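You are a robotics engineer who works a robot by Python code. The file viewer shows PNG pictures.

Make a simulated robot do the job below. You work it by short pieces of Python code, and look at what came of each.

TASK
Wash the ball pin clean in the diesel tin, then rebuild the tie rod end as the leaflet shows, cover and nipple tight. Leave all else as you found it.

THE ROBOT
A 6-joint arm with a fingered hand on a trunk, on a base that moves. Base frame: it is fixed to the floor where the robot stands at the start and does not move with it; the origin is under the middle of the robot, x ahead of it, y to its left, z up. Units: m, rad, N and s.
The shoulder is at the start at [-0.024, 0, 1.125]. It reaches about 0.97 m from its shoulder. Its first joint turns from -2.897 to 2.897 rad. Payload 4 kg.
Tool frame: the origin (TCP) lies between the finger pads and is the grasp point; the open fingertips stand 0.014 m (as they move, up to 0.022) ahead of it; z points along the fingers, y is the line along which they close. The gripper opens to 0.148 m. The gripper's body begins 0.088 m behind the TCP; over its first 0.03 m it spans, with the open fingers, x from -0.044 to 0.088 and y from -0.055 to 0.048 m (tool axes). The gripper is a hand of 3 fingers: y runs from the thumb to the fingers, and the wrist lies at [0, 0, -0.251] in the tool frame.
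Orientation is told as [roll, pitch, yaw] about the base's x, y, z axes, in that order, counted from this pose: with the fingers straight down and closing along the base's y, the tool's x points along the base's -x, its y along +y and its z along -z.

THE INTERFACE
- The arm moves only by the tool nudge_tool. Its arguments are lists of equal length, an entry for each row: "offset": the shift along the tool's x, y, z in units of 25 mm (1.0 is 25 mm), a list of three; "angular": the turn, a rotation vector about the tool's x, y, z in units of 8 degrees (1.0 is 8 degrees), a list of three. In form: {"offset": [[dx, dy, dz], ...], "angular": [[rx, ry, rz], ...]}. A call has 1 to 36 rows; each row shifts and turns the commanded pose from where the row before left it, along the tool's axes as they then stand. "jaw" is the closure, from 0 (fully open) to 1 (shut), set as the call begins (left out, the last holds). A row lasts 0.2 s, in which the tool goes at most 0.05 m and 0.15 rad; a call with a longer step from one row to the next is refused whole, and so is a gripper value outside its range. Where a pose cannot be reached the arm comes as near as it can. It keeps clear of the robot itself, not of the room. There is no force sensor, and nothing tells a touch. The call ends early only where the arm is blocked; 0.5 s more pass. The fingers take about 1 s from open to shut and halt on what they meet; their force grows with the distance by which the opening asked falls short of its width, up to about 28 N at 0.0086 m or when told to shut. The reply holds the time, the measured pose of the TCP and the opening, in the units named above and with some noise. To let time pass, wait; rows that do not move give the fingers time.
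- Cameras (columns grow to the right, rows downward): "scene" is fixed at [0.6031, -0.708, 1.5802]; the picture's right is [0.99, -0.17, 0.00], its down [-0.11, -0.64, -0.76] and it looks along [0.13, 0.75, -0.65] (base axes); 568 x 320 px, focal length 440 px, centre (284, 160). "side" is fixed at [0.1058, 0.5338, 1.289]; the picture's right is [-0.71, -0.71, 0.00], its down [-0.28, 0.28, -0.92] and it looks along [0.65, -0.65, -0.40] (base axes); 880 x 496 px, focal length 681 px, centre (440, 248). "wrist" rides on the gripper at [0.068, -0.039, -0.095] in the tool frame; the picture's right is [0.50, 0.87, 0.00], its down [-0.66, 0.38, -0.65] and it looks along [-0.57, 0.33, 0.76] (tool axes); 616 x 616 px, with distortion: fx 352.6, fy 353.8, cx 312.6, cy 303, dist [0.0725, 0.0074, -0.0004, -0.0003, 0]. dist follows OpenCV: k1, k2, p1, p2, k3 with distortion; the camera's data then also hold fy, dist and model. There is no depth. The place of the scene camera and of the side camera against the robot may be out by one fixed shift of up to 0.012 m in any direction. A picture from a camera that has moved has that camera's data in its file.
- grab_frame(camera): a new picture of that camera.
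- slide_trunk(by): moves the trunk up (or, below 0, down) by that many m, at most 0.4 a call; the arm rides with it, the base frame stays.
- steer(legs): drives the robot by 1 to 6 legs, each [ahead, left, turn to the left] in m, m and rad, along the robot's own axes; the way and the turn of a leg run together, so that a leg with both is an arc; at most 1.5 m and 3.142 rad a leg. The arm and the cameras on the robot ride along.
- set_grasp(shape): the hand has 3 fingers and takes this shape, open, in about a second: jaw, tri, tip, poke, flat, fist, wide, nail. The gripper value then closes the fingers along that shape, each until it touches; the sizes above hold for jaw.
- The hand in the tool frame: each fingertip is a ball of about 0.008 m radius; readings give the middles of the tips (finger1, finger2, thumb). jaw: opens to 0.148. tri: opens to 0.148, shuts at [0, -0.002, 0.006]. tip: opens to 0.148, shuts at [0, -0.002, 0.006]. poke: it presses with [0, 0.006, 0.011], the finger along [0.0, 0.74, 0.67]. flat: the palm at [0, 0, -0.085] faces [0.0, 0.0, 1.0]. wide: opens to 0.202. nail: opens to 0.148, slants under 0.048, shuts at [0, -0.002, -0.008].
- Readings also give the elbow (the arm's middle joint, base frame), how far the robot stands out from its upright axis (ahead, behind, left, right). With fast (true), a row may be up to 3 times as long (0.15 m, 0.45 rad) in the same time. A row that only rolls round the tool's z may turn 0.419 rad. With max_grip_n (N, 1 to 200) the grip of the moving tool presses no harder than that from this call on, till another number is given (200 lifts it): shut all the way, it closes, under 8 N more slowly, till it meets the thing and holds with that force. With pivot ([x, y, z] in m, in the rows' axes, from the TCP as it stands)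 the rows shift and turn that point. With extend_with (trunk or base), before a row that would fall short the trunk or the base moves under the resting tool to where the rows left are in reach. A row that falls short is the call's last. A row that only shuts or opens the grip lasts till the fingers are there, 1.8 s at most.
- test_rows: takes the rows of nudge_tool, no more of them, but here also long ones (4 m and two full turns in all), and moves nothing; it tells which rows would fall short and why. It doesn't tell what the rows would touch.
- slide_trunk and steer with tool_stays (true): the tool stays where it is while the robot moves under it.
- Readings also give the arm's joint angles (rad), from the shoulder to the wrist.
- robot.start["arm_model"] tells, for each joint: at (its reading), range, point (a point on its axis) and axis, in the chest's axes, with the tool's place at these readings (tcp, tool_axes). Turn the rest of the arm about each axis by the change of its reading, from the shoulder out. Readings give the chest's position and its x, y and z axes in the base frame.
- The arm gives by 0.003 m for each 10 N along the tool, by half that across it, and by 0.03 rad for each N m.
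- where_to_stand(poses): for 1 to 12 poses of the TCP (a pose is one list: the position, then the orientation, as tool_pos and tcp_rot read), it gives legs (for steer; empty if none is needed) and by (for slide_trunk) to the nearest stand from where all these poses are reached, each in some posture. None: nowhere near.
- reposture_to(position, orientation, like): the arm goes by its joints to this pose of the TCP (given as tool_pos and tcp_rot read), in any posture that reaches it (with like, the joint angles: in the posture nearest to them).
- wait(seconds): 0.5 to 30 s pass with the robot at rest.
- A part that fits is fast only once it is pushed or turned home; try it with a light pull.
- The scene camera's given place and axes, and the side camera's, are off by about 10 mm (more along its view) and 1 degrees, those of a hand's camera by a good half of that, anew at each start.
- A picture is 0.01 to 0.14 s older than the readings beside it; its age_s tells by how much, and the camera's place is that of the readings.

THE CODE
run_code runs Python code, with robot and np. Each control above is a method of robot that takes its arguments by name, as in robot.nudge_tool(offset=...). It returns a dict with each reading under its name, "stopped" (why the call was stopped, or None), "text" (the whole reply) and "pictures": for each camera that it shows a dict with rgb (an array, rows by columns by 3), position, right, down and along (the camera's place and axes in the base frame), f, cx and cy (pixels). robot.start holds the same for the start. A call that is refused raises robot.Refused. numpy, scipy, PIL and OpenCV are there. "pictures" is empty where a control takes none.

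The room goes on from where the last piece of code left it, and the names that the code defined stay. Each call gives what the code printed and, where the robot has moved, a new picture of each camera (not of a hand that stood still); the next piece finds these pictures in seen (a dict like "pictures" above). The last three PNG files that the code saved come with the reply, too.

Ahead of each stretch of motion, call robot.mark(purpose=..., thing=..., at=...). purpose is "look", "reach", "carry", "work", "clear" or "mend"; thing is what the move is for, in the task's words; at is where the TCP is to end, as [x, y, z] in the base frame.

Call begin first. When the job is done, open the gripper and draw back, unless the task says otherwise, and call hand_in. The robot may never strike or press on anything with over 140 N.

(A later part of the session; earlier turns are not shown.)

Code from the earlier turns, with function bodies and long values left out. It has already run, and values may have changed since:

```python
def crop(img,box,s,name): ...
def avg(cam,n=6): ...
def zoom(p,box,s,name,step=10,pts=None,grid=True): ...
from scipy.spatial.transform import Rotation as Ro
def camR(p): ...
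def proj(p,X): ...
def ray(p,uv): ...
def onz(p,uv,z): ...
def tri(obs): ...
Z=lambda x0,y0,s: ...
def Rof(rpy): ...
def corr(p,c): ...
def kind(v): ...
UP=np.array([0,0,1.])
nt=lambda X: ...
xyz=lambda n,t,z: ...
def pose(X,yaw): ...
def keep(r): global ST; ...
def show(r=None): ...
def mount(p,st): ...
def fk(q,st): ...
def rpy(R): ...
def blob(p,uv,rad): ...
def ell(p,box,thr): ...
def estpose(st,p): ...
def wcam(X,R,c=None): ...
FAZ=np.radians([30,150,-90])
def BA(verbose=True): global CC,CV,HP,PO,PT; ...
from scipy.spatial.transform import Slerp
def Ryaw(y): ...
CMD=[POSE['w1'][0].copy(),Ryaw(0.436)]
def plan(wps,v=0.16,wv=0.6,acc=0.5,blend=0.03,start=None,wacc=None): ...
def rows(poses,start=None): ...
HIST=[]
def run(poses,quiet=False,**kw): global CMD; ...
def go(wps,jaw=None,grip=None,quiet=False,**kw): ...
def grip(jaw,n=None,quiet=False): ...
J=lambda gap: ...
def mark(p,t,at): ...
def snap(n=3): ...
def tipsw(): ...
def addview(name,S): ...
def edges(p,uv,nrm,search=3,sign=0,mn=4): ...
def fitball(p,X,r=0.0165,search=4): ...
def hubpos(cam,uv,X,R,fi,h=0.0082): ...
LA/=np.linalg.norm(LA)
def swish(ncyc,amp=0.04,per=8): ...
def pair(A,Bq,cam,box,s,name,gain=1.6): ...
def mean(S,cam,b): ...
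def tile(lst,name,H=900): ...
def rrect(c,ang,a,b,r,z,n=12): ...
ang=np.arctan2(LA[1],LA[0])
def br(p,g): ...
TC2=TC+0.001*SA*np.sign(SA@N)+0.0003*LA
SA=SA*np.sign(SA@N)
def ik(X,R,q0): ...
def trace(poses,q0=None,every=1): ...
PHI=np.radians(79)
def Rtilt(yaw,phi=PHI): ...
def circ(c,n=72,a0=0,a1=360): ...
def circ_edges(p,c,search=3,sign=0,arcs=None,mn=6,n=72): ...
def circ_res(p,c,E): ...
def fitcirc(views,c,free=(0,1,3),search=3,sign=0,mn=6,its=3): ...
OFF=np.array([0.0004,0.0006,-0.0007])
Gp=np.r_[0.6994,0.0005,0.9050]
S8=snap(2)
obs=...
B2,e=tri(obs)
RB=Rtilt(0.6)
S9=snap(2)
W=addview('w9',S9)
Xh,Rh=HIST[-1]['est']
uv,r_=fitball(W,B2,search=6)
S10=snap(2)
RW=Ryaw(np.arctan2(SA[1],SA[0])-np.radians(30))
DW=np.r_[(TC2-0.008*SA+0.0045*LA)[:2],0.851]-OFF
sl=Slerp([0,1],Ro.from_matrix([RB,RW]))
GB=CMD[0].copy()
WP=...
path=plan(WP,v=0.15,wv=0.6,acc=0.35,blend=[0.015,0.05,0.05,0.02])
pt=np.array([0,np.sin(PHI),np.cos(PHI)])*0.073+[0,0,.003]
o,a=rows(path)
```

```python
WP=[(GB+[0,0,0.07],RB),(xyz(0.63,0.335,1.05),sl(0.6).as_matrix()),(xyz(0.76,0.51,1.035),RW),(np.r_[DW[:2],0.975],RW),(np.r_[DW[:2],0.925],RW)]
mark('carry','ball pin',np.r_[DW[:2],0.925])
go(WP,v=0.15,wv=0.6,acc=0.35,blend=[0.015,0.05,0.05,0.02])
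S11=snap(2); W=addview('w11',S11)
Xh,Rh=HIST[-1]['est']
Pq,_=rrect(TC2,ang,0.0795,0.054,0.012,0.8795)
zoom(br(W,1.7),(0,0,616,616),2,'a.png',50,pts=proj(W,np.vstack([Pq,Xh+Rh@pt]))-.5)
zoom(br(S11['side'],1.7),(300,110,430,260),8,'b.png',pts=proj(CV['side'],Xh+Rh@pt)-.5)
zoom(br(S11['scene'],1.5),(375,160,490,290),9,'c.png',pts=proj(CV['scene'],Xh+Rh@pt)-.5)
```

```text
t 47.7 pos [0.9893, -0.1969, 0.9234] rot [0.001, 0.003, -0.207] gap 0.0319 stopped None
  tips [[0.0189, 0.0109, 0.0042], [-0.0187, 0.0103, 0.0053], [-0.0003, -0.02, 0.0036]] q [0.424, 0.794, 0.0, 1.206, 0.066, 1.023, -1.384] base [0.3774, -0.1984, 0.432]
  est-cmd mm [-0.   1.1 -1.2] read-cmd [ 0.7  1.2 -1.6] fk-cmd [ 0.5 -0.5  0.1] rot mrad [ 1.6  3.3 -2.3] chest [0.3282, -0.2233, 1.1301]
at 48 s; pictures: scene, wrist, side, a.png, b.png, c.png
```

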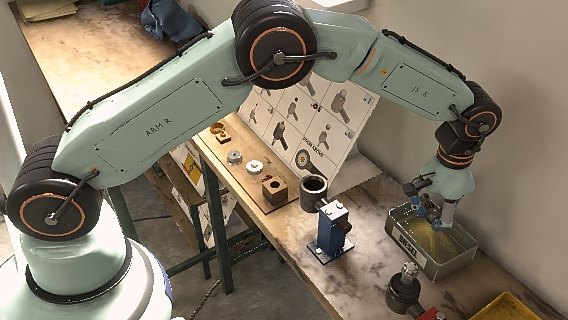

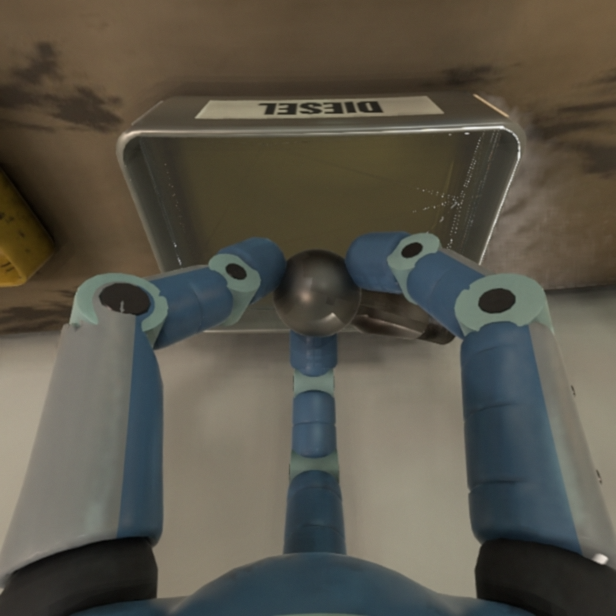

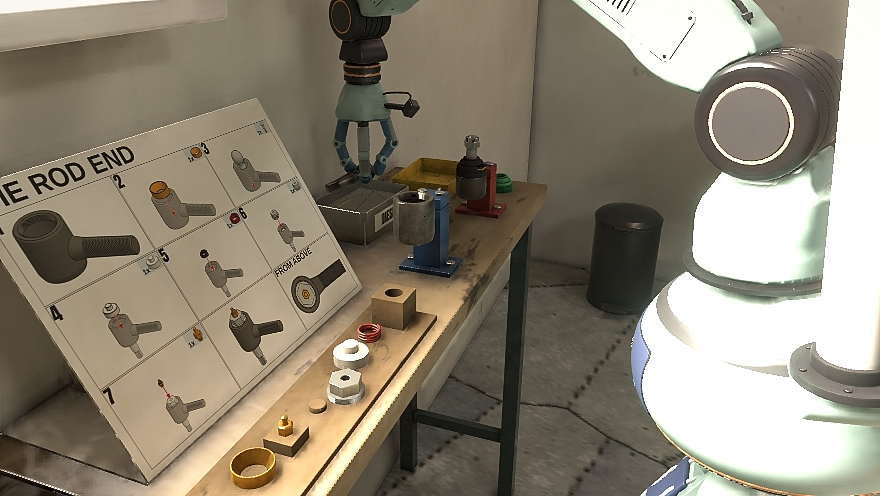

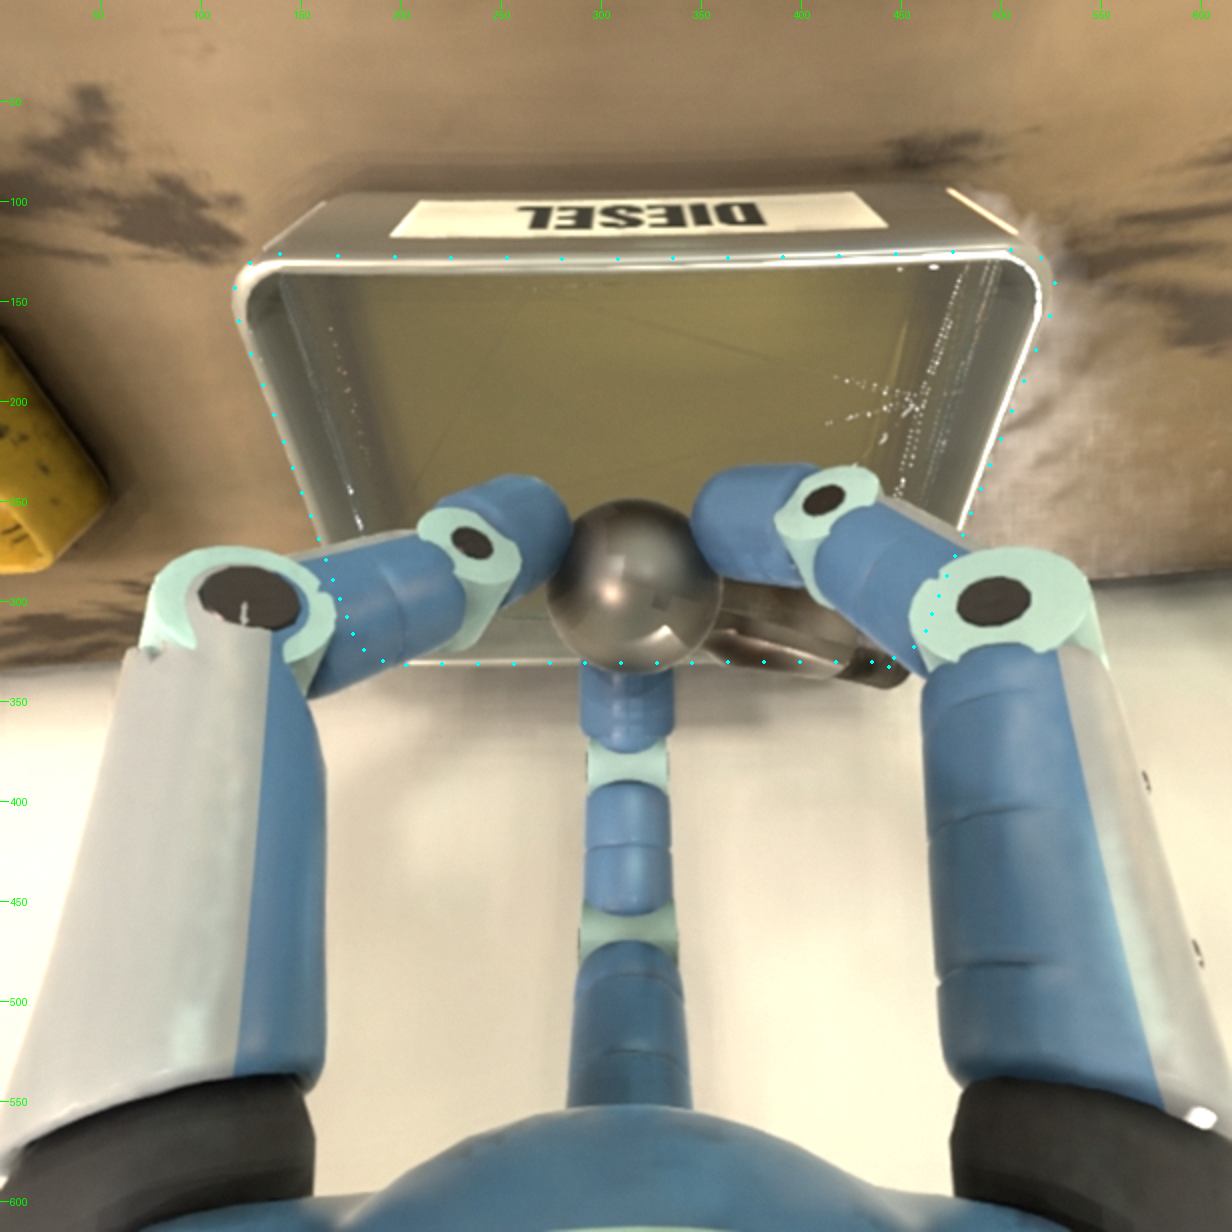

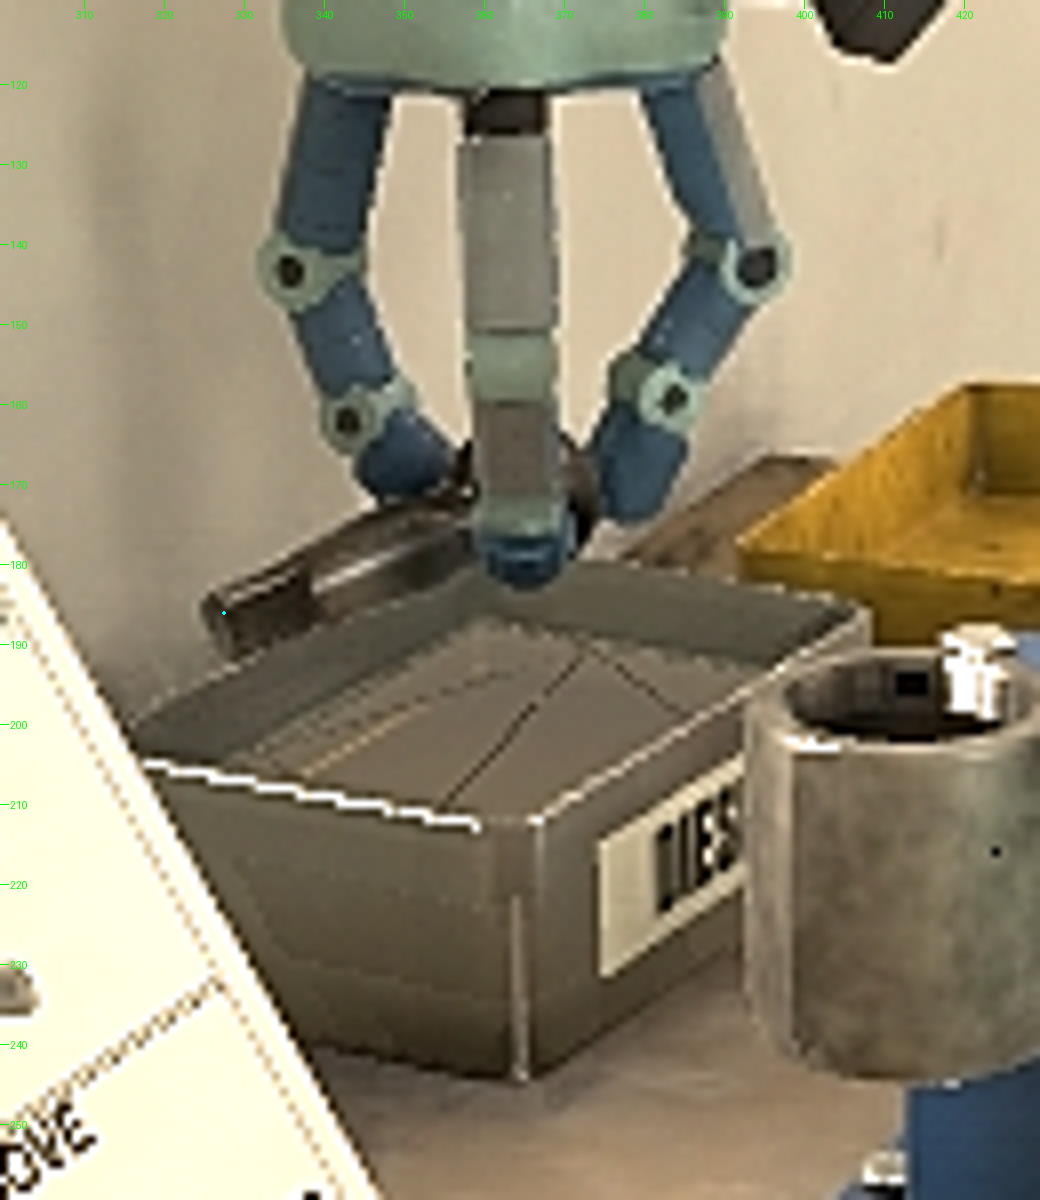

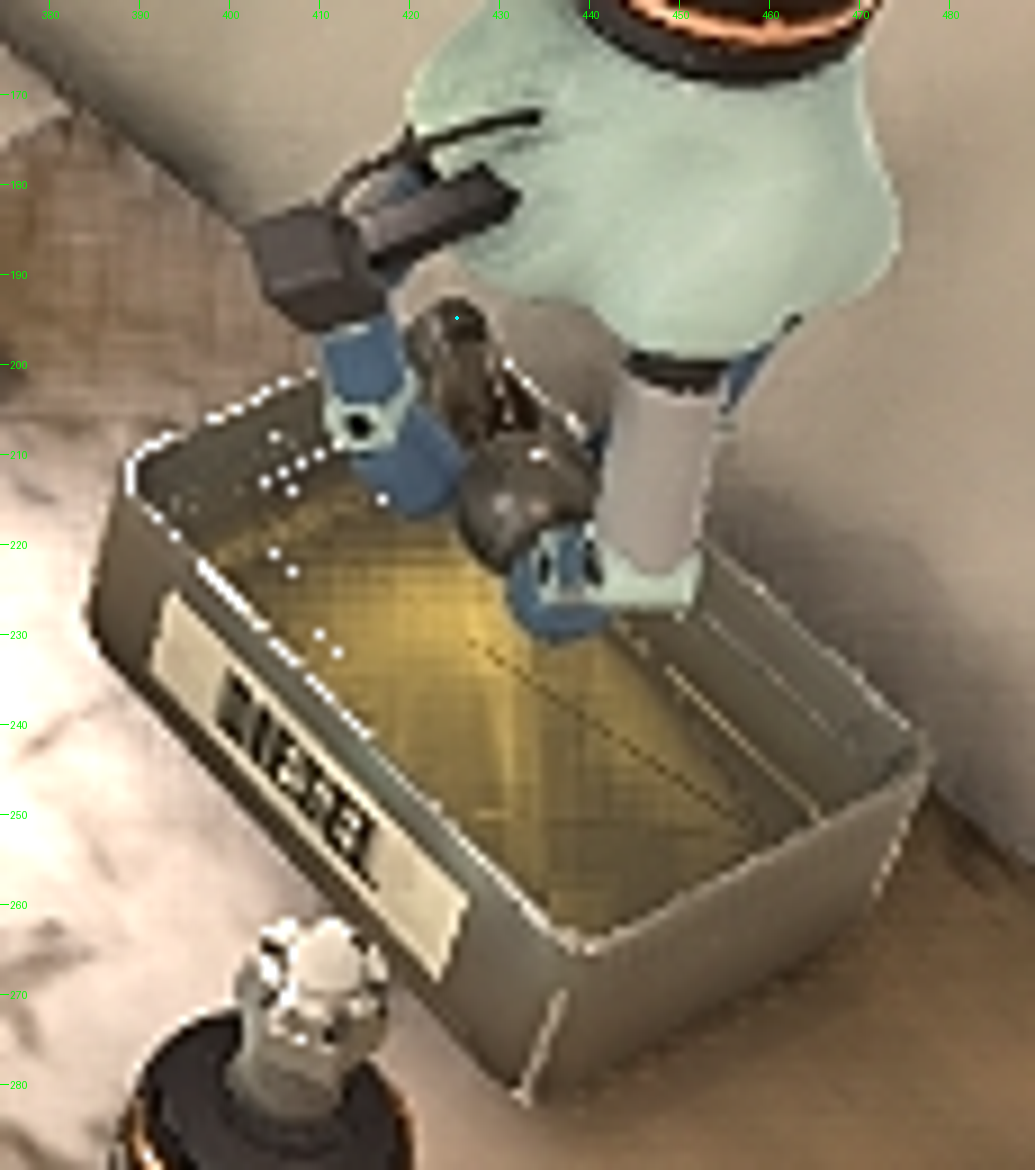

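```python
m_=Z(300,110,8); w2_=Z(0,0,2)
hubs={1:[hubpos(CV['side'],m_(348,421),Xh,Rh,1),hubpos(CV['side'],m_(290,270),Xh,Rh,1,.009)],
      2:[hubpos(W,w2_(472,543),Xh,Rh,2),hubpos(W,w2_(249,597),Xh,Rh,2,.0095)],
      0:[hubpos(W,w2_(824,499),Xh,Rh,0),hubpos(W,w2_(993,602),Xh,Rh,0,.009)]}
print(hubs,'thumb side',hubpos(CV['side'],m_(672,397),Xh,Rh,2),hubpos(CV['side'],m_(758,266),Xh,Rh,2,.009))
tipP,e=tri([(CV['side'],m_(222,625)),(CV['scene'],(375+457/9,160+325/9))]); tipT=Rh.T@(tipP-Xh); print('tip',tipT,e)
def handpts():
    P_=[]
    for fi,(A,Bq) in hubs.items():
        e=np.array([np.cos(FAZ[fi]),np.sin(FAZ[fi]),0]); s=np.array([-e[1],e[0],0])
        for (p0,p1,rad,hw) in ((A,Bq,.0085,.008),(Bq,Bq,.0095,.0095),(A,A,.009,.009),(np.array([.023,.005]),A,.0105,.010)):
            for u in np.linspace(0,1,8):
                c=p0*(1-u)+p1*u
                for a in np.linspace(0,2*np.pi,16,endpoint=False):
                    for sg in(-1,1): P_.append((c[0]+rad*np.cos(a))*e+sg*hw*s+[0,0,c[1]+rad*np.sin(a)])
    return np.array(P_)
HPTS=handpts()
ax=tipT-[0,0.001,.003]; ax/=np.linalg.norm(ax); e1=np.cross(ax,[0,0,1]);e1/=np.linalg.norm(e1);e2=np.cross(ax,e1)
PPTS=np.array([tipT+0.0077*(np.cos(a)*e1+np.sin(a)*e2) for a in np.linspace(0,6.28,16)])
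def room(X,R):
    out=[]
    for Pn in(HPTS,PPTS):
        Q=X+Pn@R.T; Q=Q[Q[:,2]<0.8805]; l=(Q-TC2)@LA; s=(Q-TC2)@SA
        out.append(np.array([0.0765+l.min(),0.0765-l.max(),0.051+s.min(),0.051-s.max(),Q[:,2].min()-0.8255]).round(4)*1e3)
    return out
for tilt in(0,4,6):
    R=RW@Ro.from_rotvec([-np.radians(tilt),0,0]).as_matrix()
    for z in(0.854,0.850): print(tilt,z,room(np.r_[(DW+OFF)[:2],z],R))
```

```text
{1: [array([ 0.0395, -0.0097]), array([ 0.0517, -0.0415])], 2: [array([ 0.0314, -0.0144]), array([ 0.0529, -0.0408])], 0: [array([ 0.0392, -0.0087]), array([ 0.0515, -0.0406])]} thumb side [ 0.0313 -0.0153] [ 0.0527 -0.0411]
tip [-0.0007  0.072   0.0197] [array([-0., -0.]), array([-0.,  0.])]
0 0.854 [array([30.2, 23.4,  9. ,  4.7, 13. ]), array([ 14.8, 129.9,  73. ,  15.7,   1.4])]
0 0.85 [array([28.7, 20.7,  8.2,  2.9,  9. ]), array([ 14.8, 129.9,  73. ,  15.7,  -2.6])]
4 0.854 [array([31.7, 19. ,  7.8,  5.6, 11.4]), array([ 13.9, 131. ,  73.6,  15.2,   6.3])]
4 0.85 [array([31.3, 13.7,  3.8,  5. ,  7.4]), array([ 13.9, 131. ,  73.6,  15.2,   2.3])]
6 0.854 [array([33.3, 15.7,  5. ,  7.1, 10.7]), array([ 13.6, 131.5,  73.8,  15. ,   8.9])]
6 0.85 [array([32.2, 12.8,  3.3,  5.6,  6.7]), array([ 13.6, 131.5,  73.8,  15. ,   4.9])]
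at 48 s; pictures: none, as the robot has not moved
```

```python
RW2=RW@Ro.from_rotvec([-np.radians(4.5),0,0]).as_matrix()
OFF=np.array([0.0003,0.0008,-0.0008])
D1=np.r_[(TC2-0.0075*SA+0.0045*LA)[:2],0.850]-OFF
mark('work','ball pin',D1)
go([(D1+[0,0,0.035],RW2),(D1,RW2)],v=0.07,blend=0.01)
Se0=snap(2)
zoom(br(Se0['wrist'],1.7),(0,0,616,616),2,'a.png',50)
zoom(br(Se0['side'],1.7),(300,130,430,260),8,'b.png')
zoom(br(Se0['scene'],1.5),(375,170,490,290),9,'c.png')
```

```text
t 49.6 pos [0.9899, -0.1974, 0.8503] rot [0.079, 0.002, -0.209] gap 0.032 stopped None
  tips [[0.0189, 0.0109, 0.0042], [-0.0205, 0.0105, 0.0056], [-0.0003, -0.02, 0.0036]] q [0.447, 0.899, 0.0, 1.237, 0.175, 0.88, -1.484] base [0.3775, -0.1984, 0.432]
  est-cmd mm [0.4 0.4 0.8] read-cmd [ 0.7  0.8 -0.5] fk-cmd [-0.1 -0.2  0.1] rot mrad [-0.1  1.7 -3.3] chest [0.3282, -0.2233, 1.1301]
at 50 s; pictures: scene, wrist, side, a.png, b.png, c.png
```

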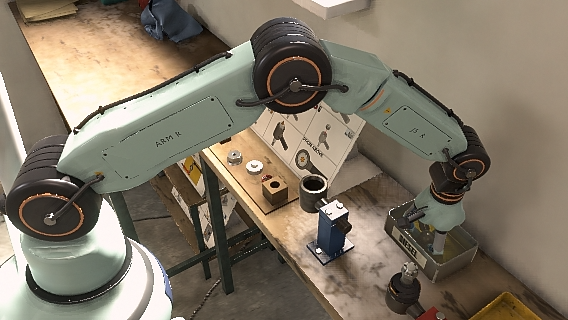

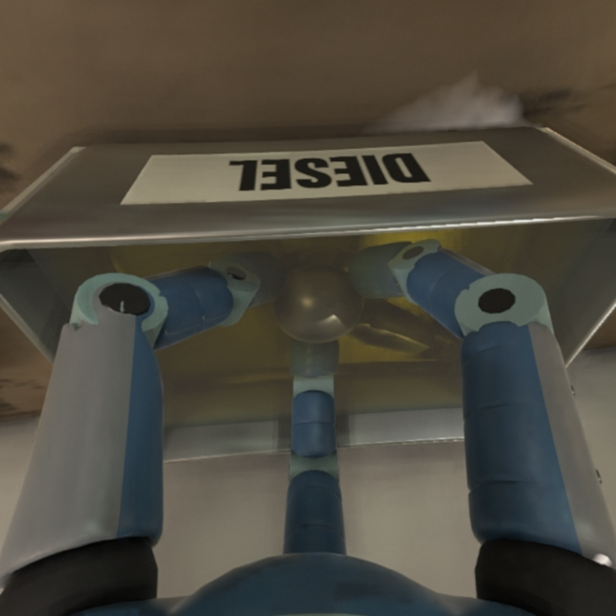

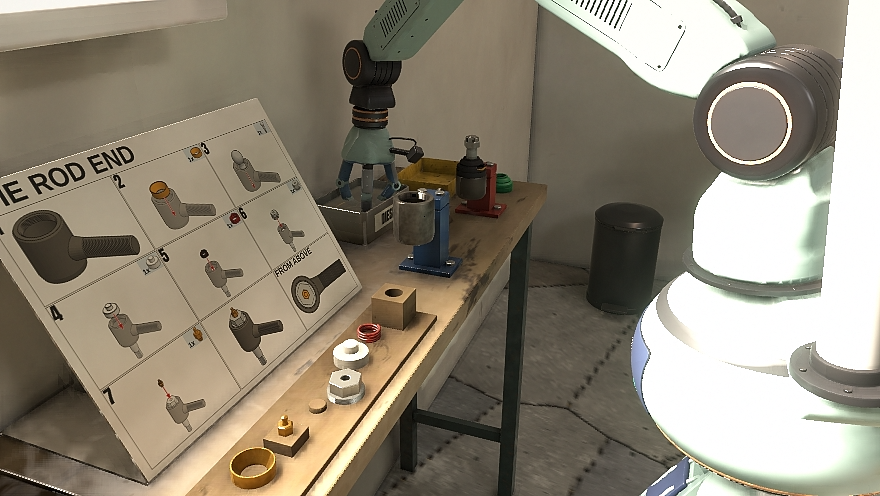

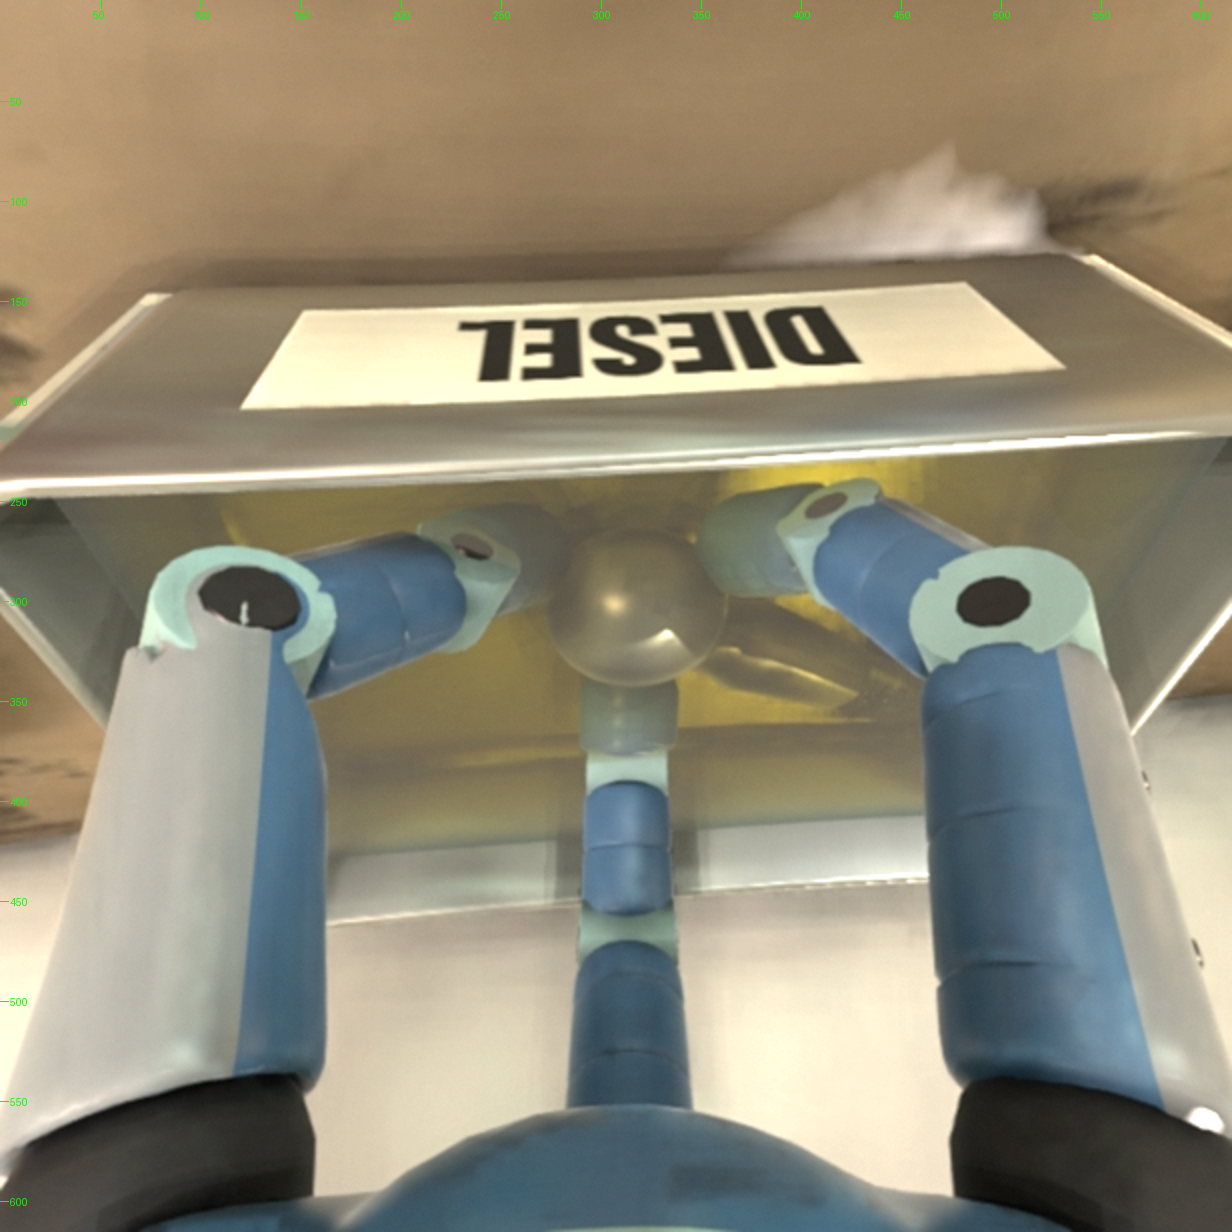

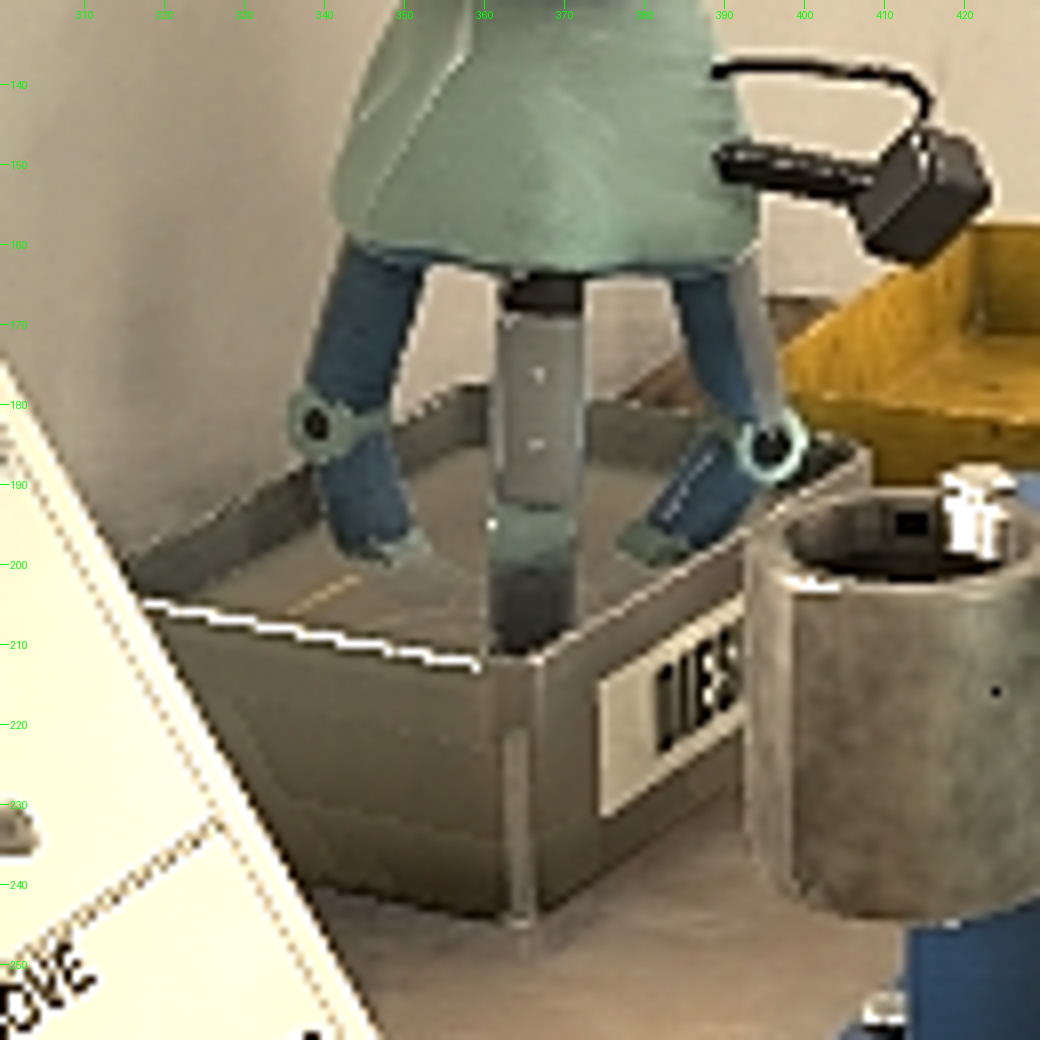

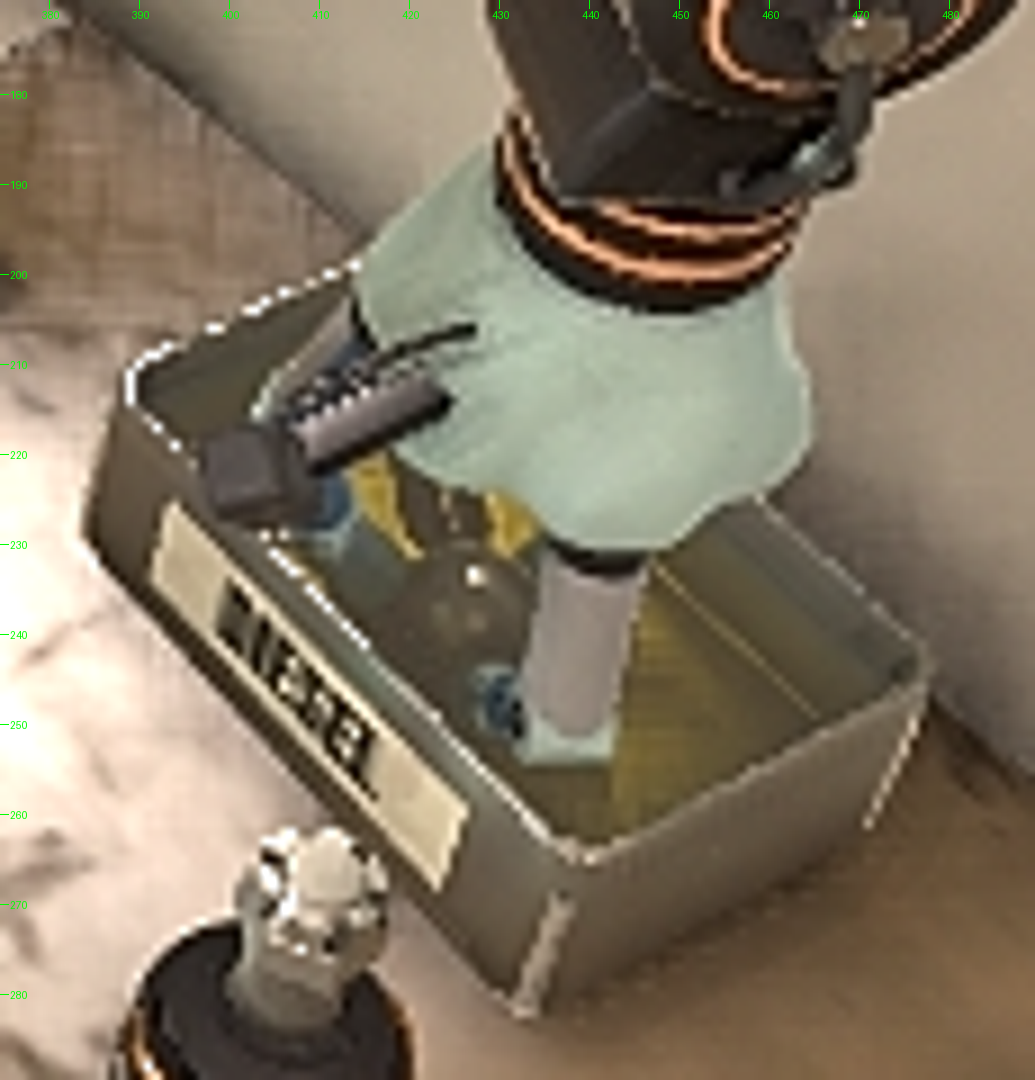

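```python
def swish2(n,amp=0.0095,up=0.003):
    out=[]
    for i in range(1,4*n+1):
        ph=np.pi*i/2; out.append((D1+LA*amp*np.sin(ph)+UP*(0.0008+up*(1-np.cos(ph))/2),RW2))
    return out
run(swish2(9))
Se1=snap(2)
pair(Se0,Se1,'wrist',(240,230,470,380),2.8,'a.png',2.0)
pair(Se0,Se1,'scene',(375,190,490,290),5.5,'b.png',1.5)
for nm,b in dict(ball=(315,290,345,310),ball2=(290,300,305,320),taper=(375,305,400,315),liq=(190,370,260,390),wall=(200,480,240,520)).items():
    print(nm,[mean(S,'wrist',b).tolist() for S in (Se0,Se1)])
```

```text
t 57.1 pos [0.9897, -0.2001, 0.8514] rot [0.079, 0.002, -0.209] gap 0.032 stopped None
  tips [[0.0189, 0.0109, 0.0042], [-0.0205, 0.0105, 0.0056], [-0.0003, -0.02, 0.0036]] q [0.449, 0.899, 0.0, 1.234, 0.175, 0.881, -1.485] base [0.3775, -0.1984, 0.432]
  est-cmd mm [ 0.8 -1.2 -0. ] read-cmd [ 0.5 -1.9 -0.2] fk-cmd [ 1.  -1.5  0.2] rot mrad [ 0.4  2.2 -4.2] chest [0.3283, -0.2235, 1.1301]
ball [[71.6, 67.7, 53.7], [84.1, 80.7, 60.9]]
ball2 [[79.0, 73.7, 57.2], [88.8, 83.4, 62.9]]
taper [[59.5, 55.0, 44.6], [63.8, 59.0, 43.9]]
liq [[72.1, 65.5, 49.1], [69.4, 63.0, 47.2]]
wall [[123.6, 116.8, 102.3], [118.8, 112.2, 98.1]]
at 57 s; pictures: scene, wrist, side, a.png, b.png
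```

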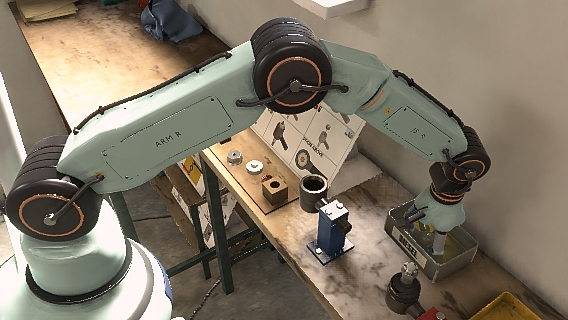

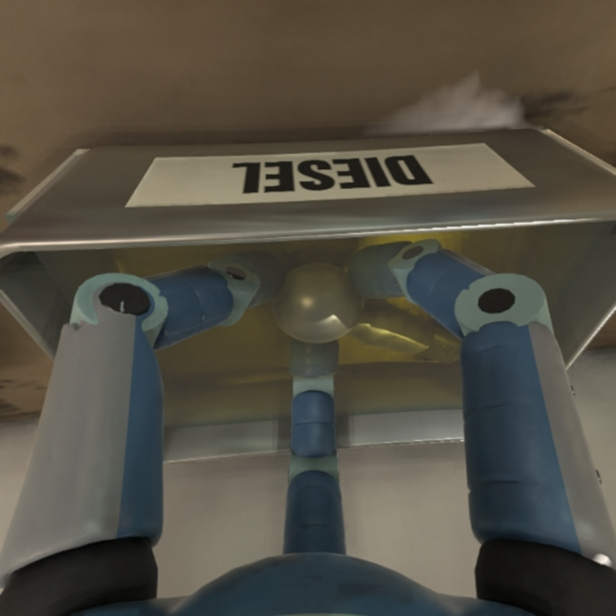

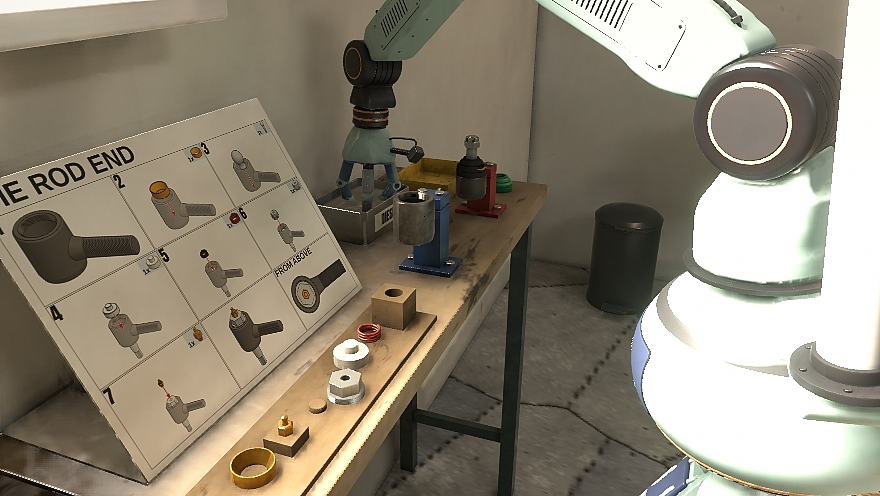

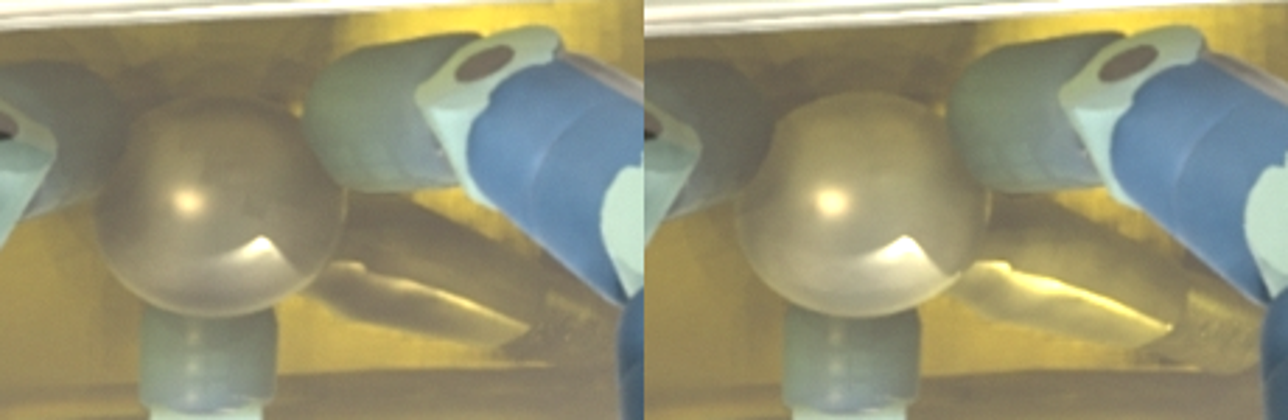

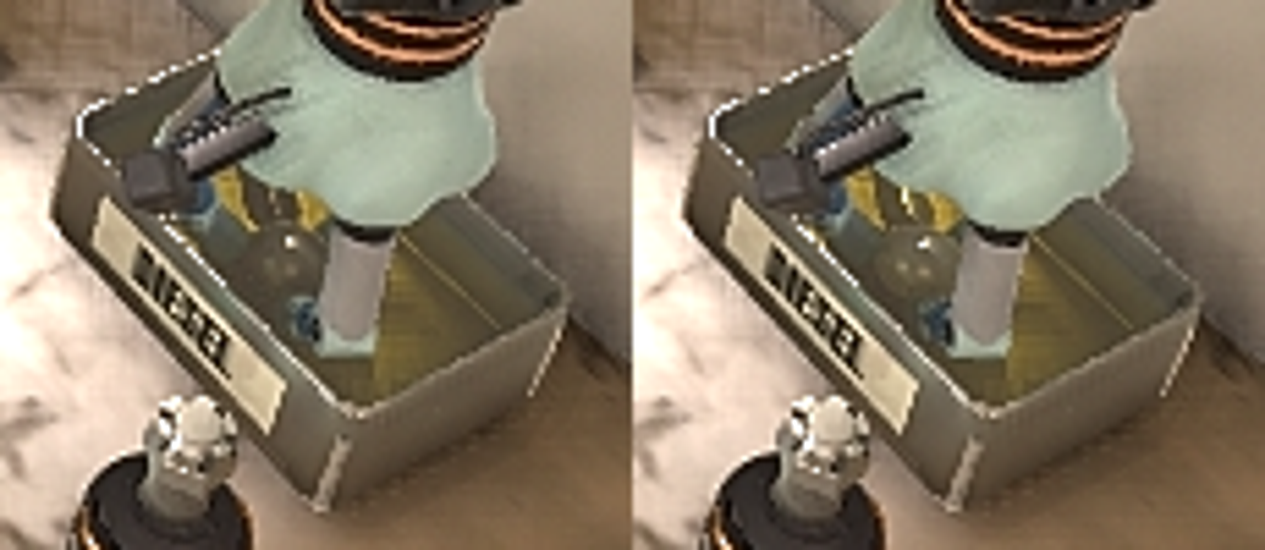

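```python
def lin(v): v=np.asarray(v)/255.; return np.where(v<.04045,v/12.92,((v+.055)/1.055)**2.4)
def bright(S):
    wl=lin(mean(S,'wrist',(200,480,240,520)))
    return [ (lin(mean(S,'wrist',b))/wl).round(3).tolist() for b in ((315,290,345,310),(290,300,305,320),(300,270,330,285),(190,370,260,390))]
SE=[Se0,Se1]
run(swish2(9)); SE.append(snap(2))
for S in SE: print(bright(S))
pair(SE[0],SE[1:],'wrist',(260,240,450,370),2.4,'a.png',2.0)
```

```text
t 64.7 pos [0.9895, -0.1999, 0.8513] rot [0.079, 0.002, -0.209] gap 0.0319 stopped None
  tips [[0.0189, 0.0109, 0.0042], [-0.0205, 0.0105, 0.0056], [-0.0003, -0.02, 0.0036]] q [0.449, 0.899, 0.0, 1.236, 0.175, 0.881, -1.484] base [0.3775, -0.1984, 0.432]
  est-cmd mm [ 0.6 -1.  -0.2] read-cmd [ 0.3 -1.7 -0.3] fk-cmd [ 0.2 -1.6 -0.4] rot mrad [ 0.4  2.2 -4.2] chest [0.3283, -0.2236, 1.1301]
[[0.32, 0.323, 0.273], [0.391, 0.383, 0.308], [0.273, 0.262, 0.205], [0.325, 0.303, 0.231]]
[[0.484, 0.502, 0.38], [0.541, 0.537, 0.405], [0.38, 0.368, 0.237], [0.328, 0.306, 0.234]]
[[0.487, 0.508, 0.392], [0.531, 0.527, 0.401], [0.38, 0.368, 0.239], [0.328, 0.304, 0.232]]
at 65 s; pictures: scene, wrist, side, a.png
```

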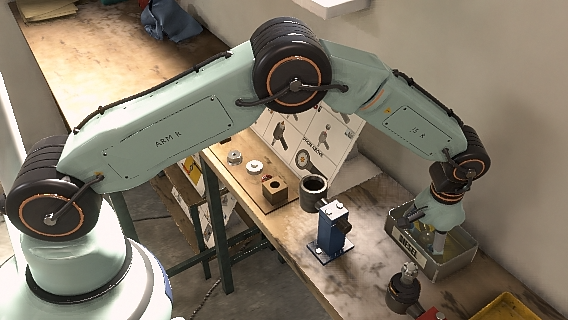

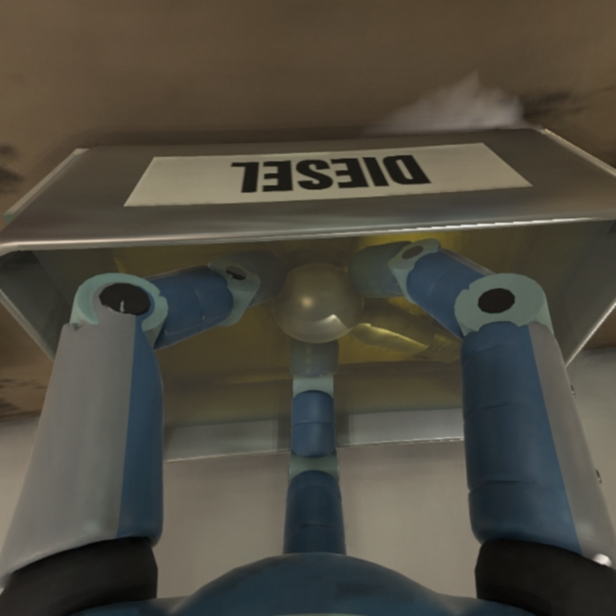

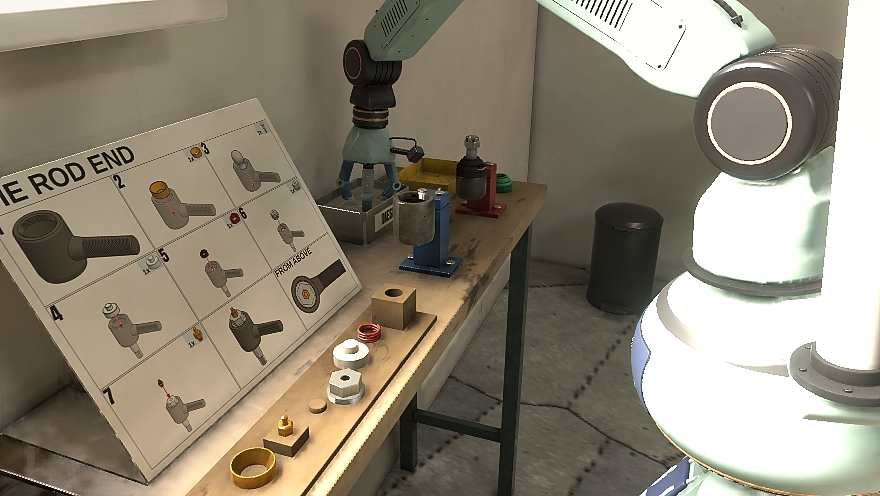

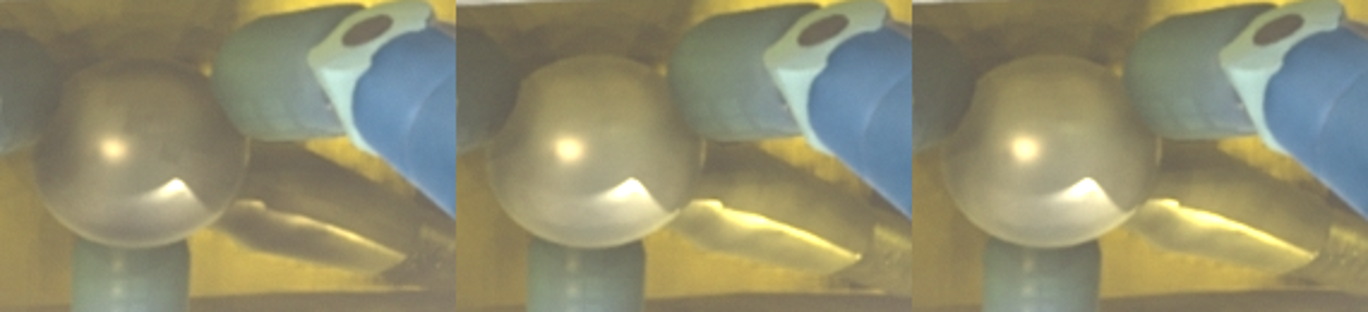

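```python
mark('carry','ball pin',np.r_[DW[:2],0.925])
go([(D1+[0,0,0.035],RW2),(np.r_[DW[:2],0.925],RW)],v=0.07,blend=0.01)
S12=snap(3); W=addview('w12',S12)
pair(S11,S12,'wrist',(255,225,475,365),3,'a.png',1.7)
pair(S11,S12,'side',(315,150,395,215),8,'b.png',1.7)
pair(S11,S12,'scene',(400,180,460,245),10,'c.png',1.5)
```

```text
t 66.4 pos [0.9884, -0.198, 0.9249] rot [-0.002, -0.003, -0.208] gap 0.0319 stopped None
  tips [[0.0189, 0.0109, 0.0042], [-0.0205, 0.0105, 0.0056], [-0.0003, -0.02, 0.0036]] q [0.422, 0.791, 0.0, 1.211, 0.061, 1.016, -1.379] base [0.3775, -0.1984, 0.432]
  est-cmd mm [ 0.  -0.  -0.3] read-cmd [-0.2  0.1 -0.1] fk-cmd [ 0.8 -0.3  0.4] rot mrad [-2.8 -2.4 -4.2] chest [0.3282, -0.2233, 1.1301]
at 67 s; pictures: scene, wrist, side, a.png, b.png, c.png
```

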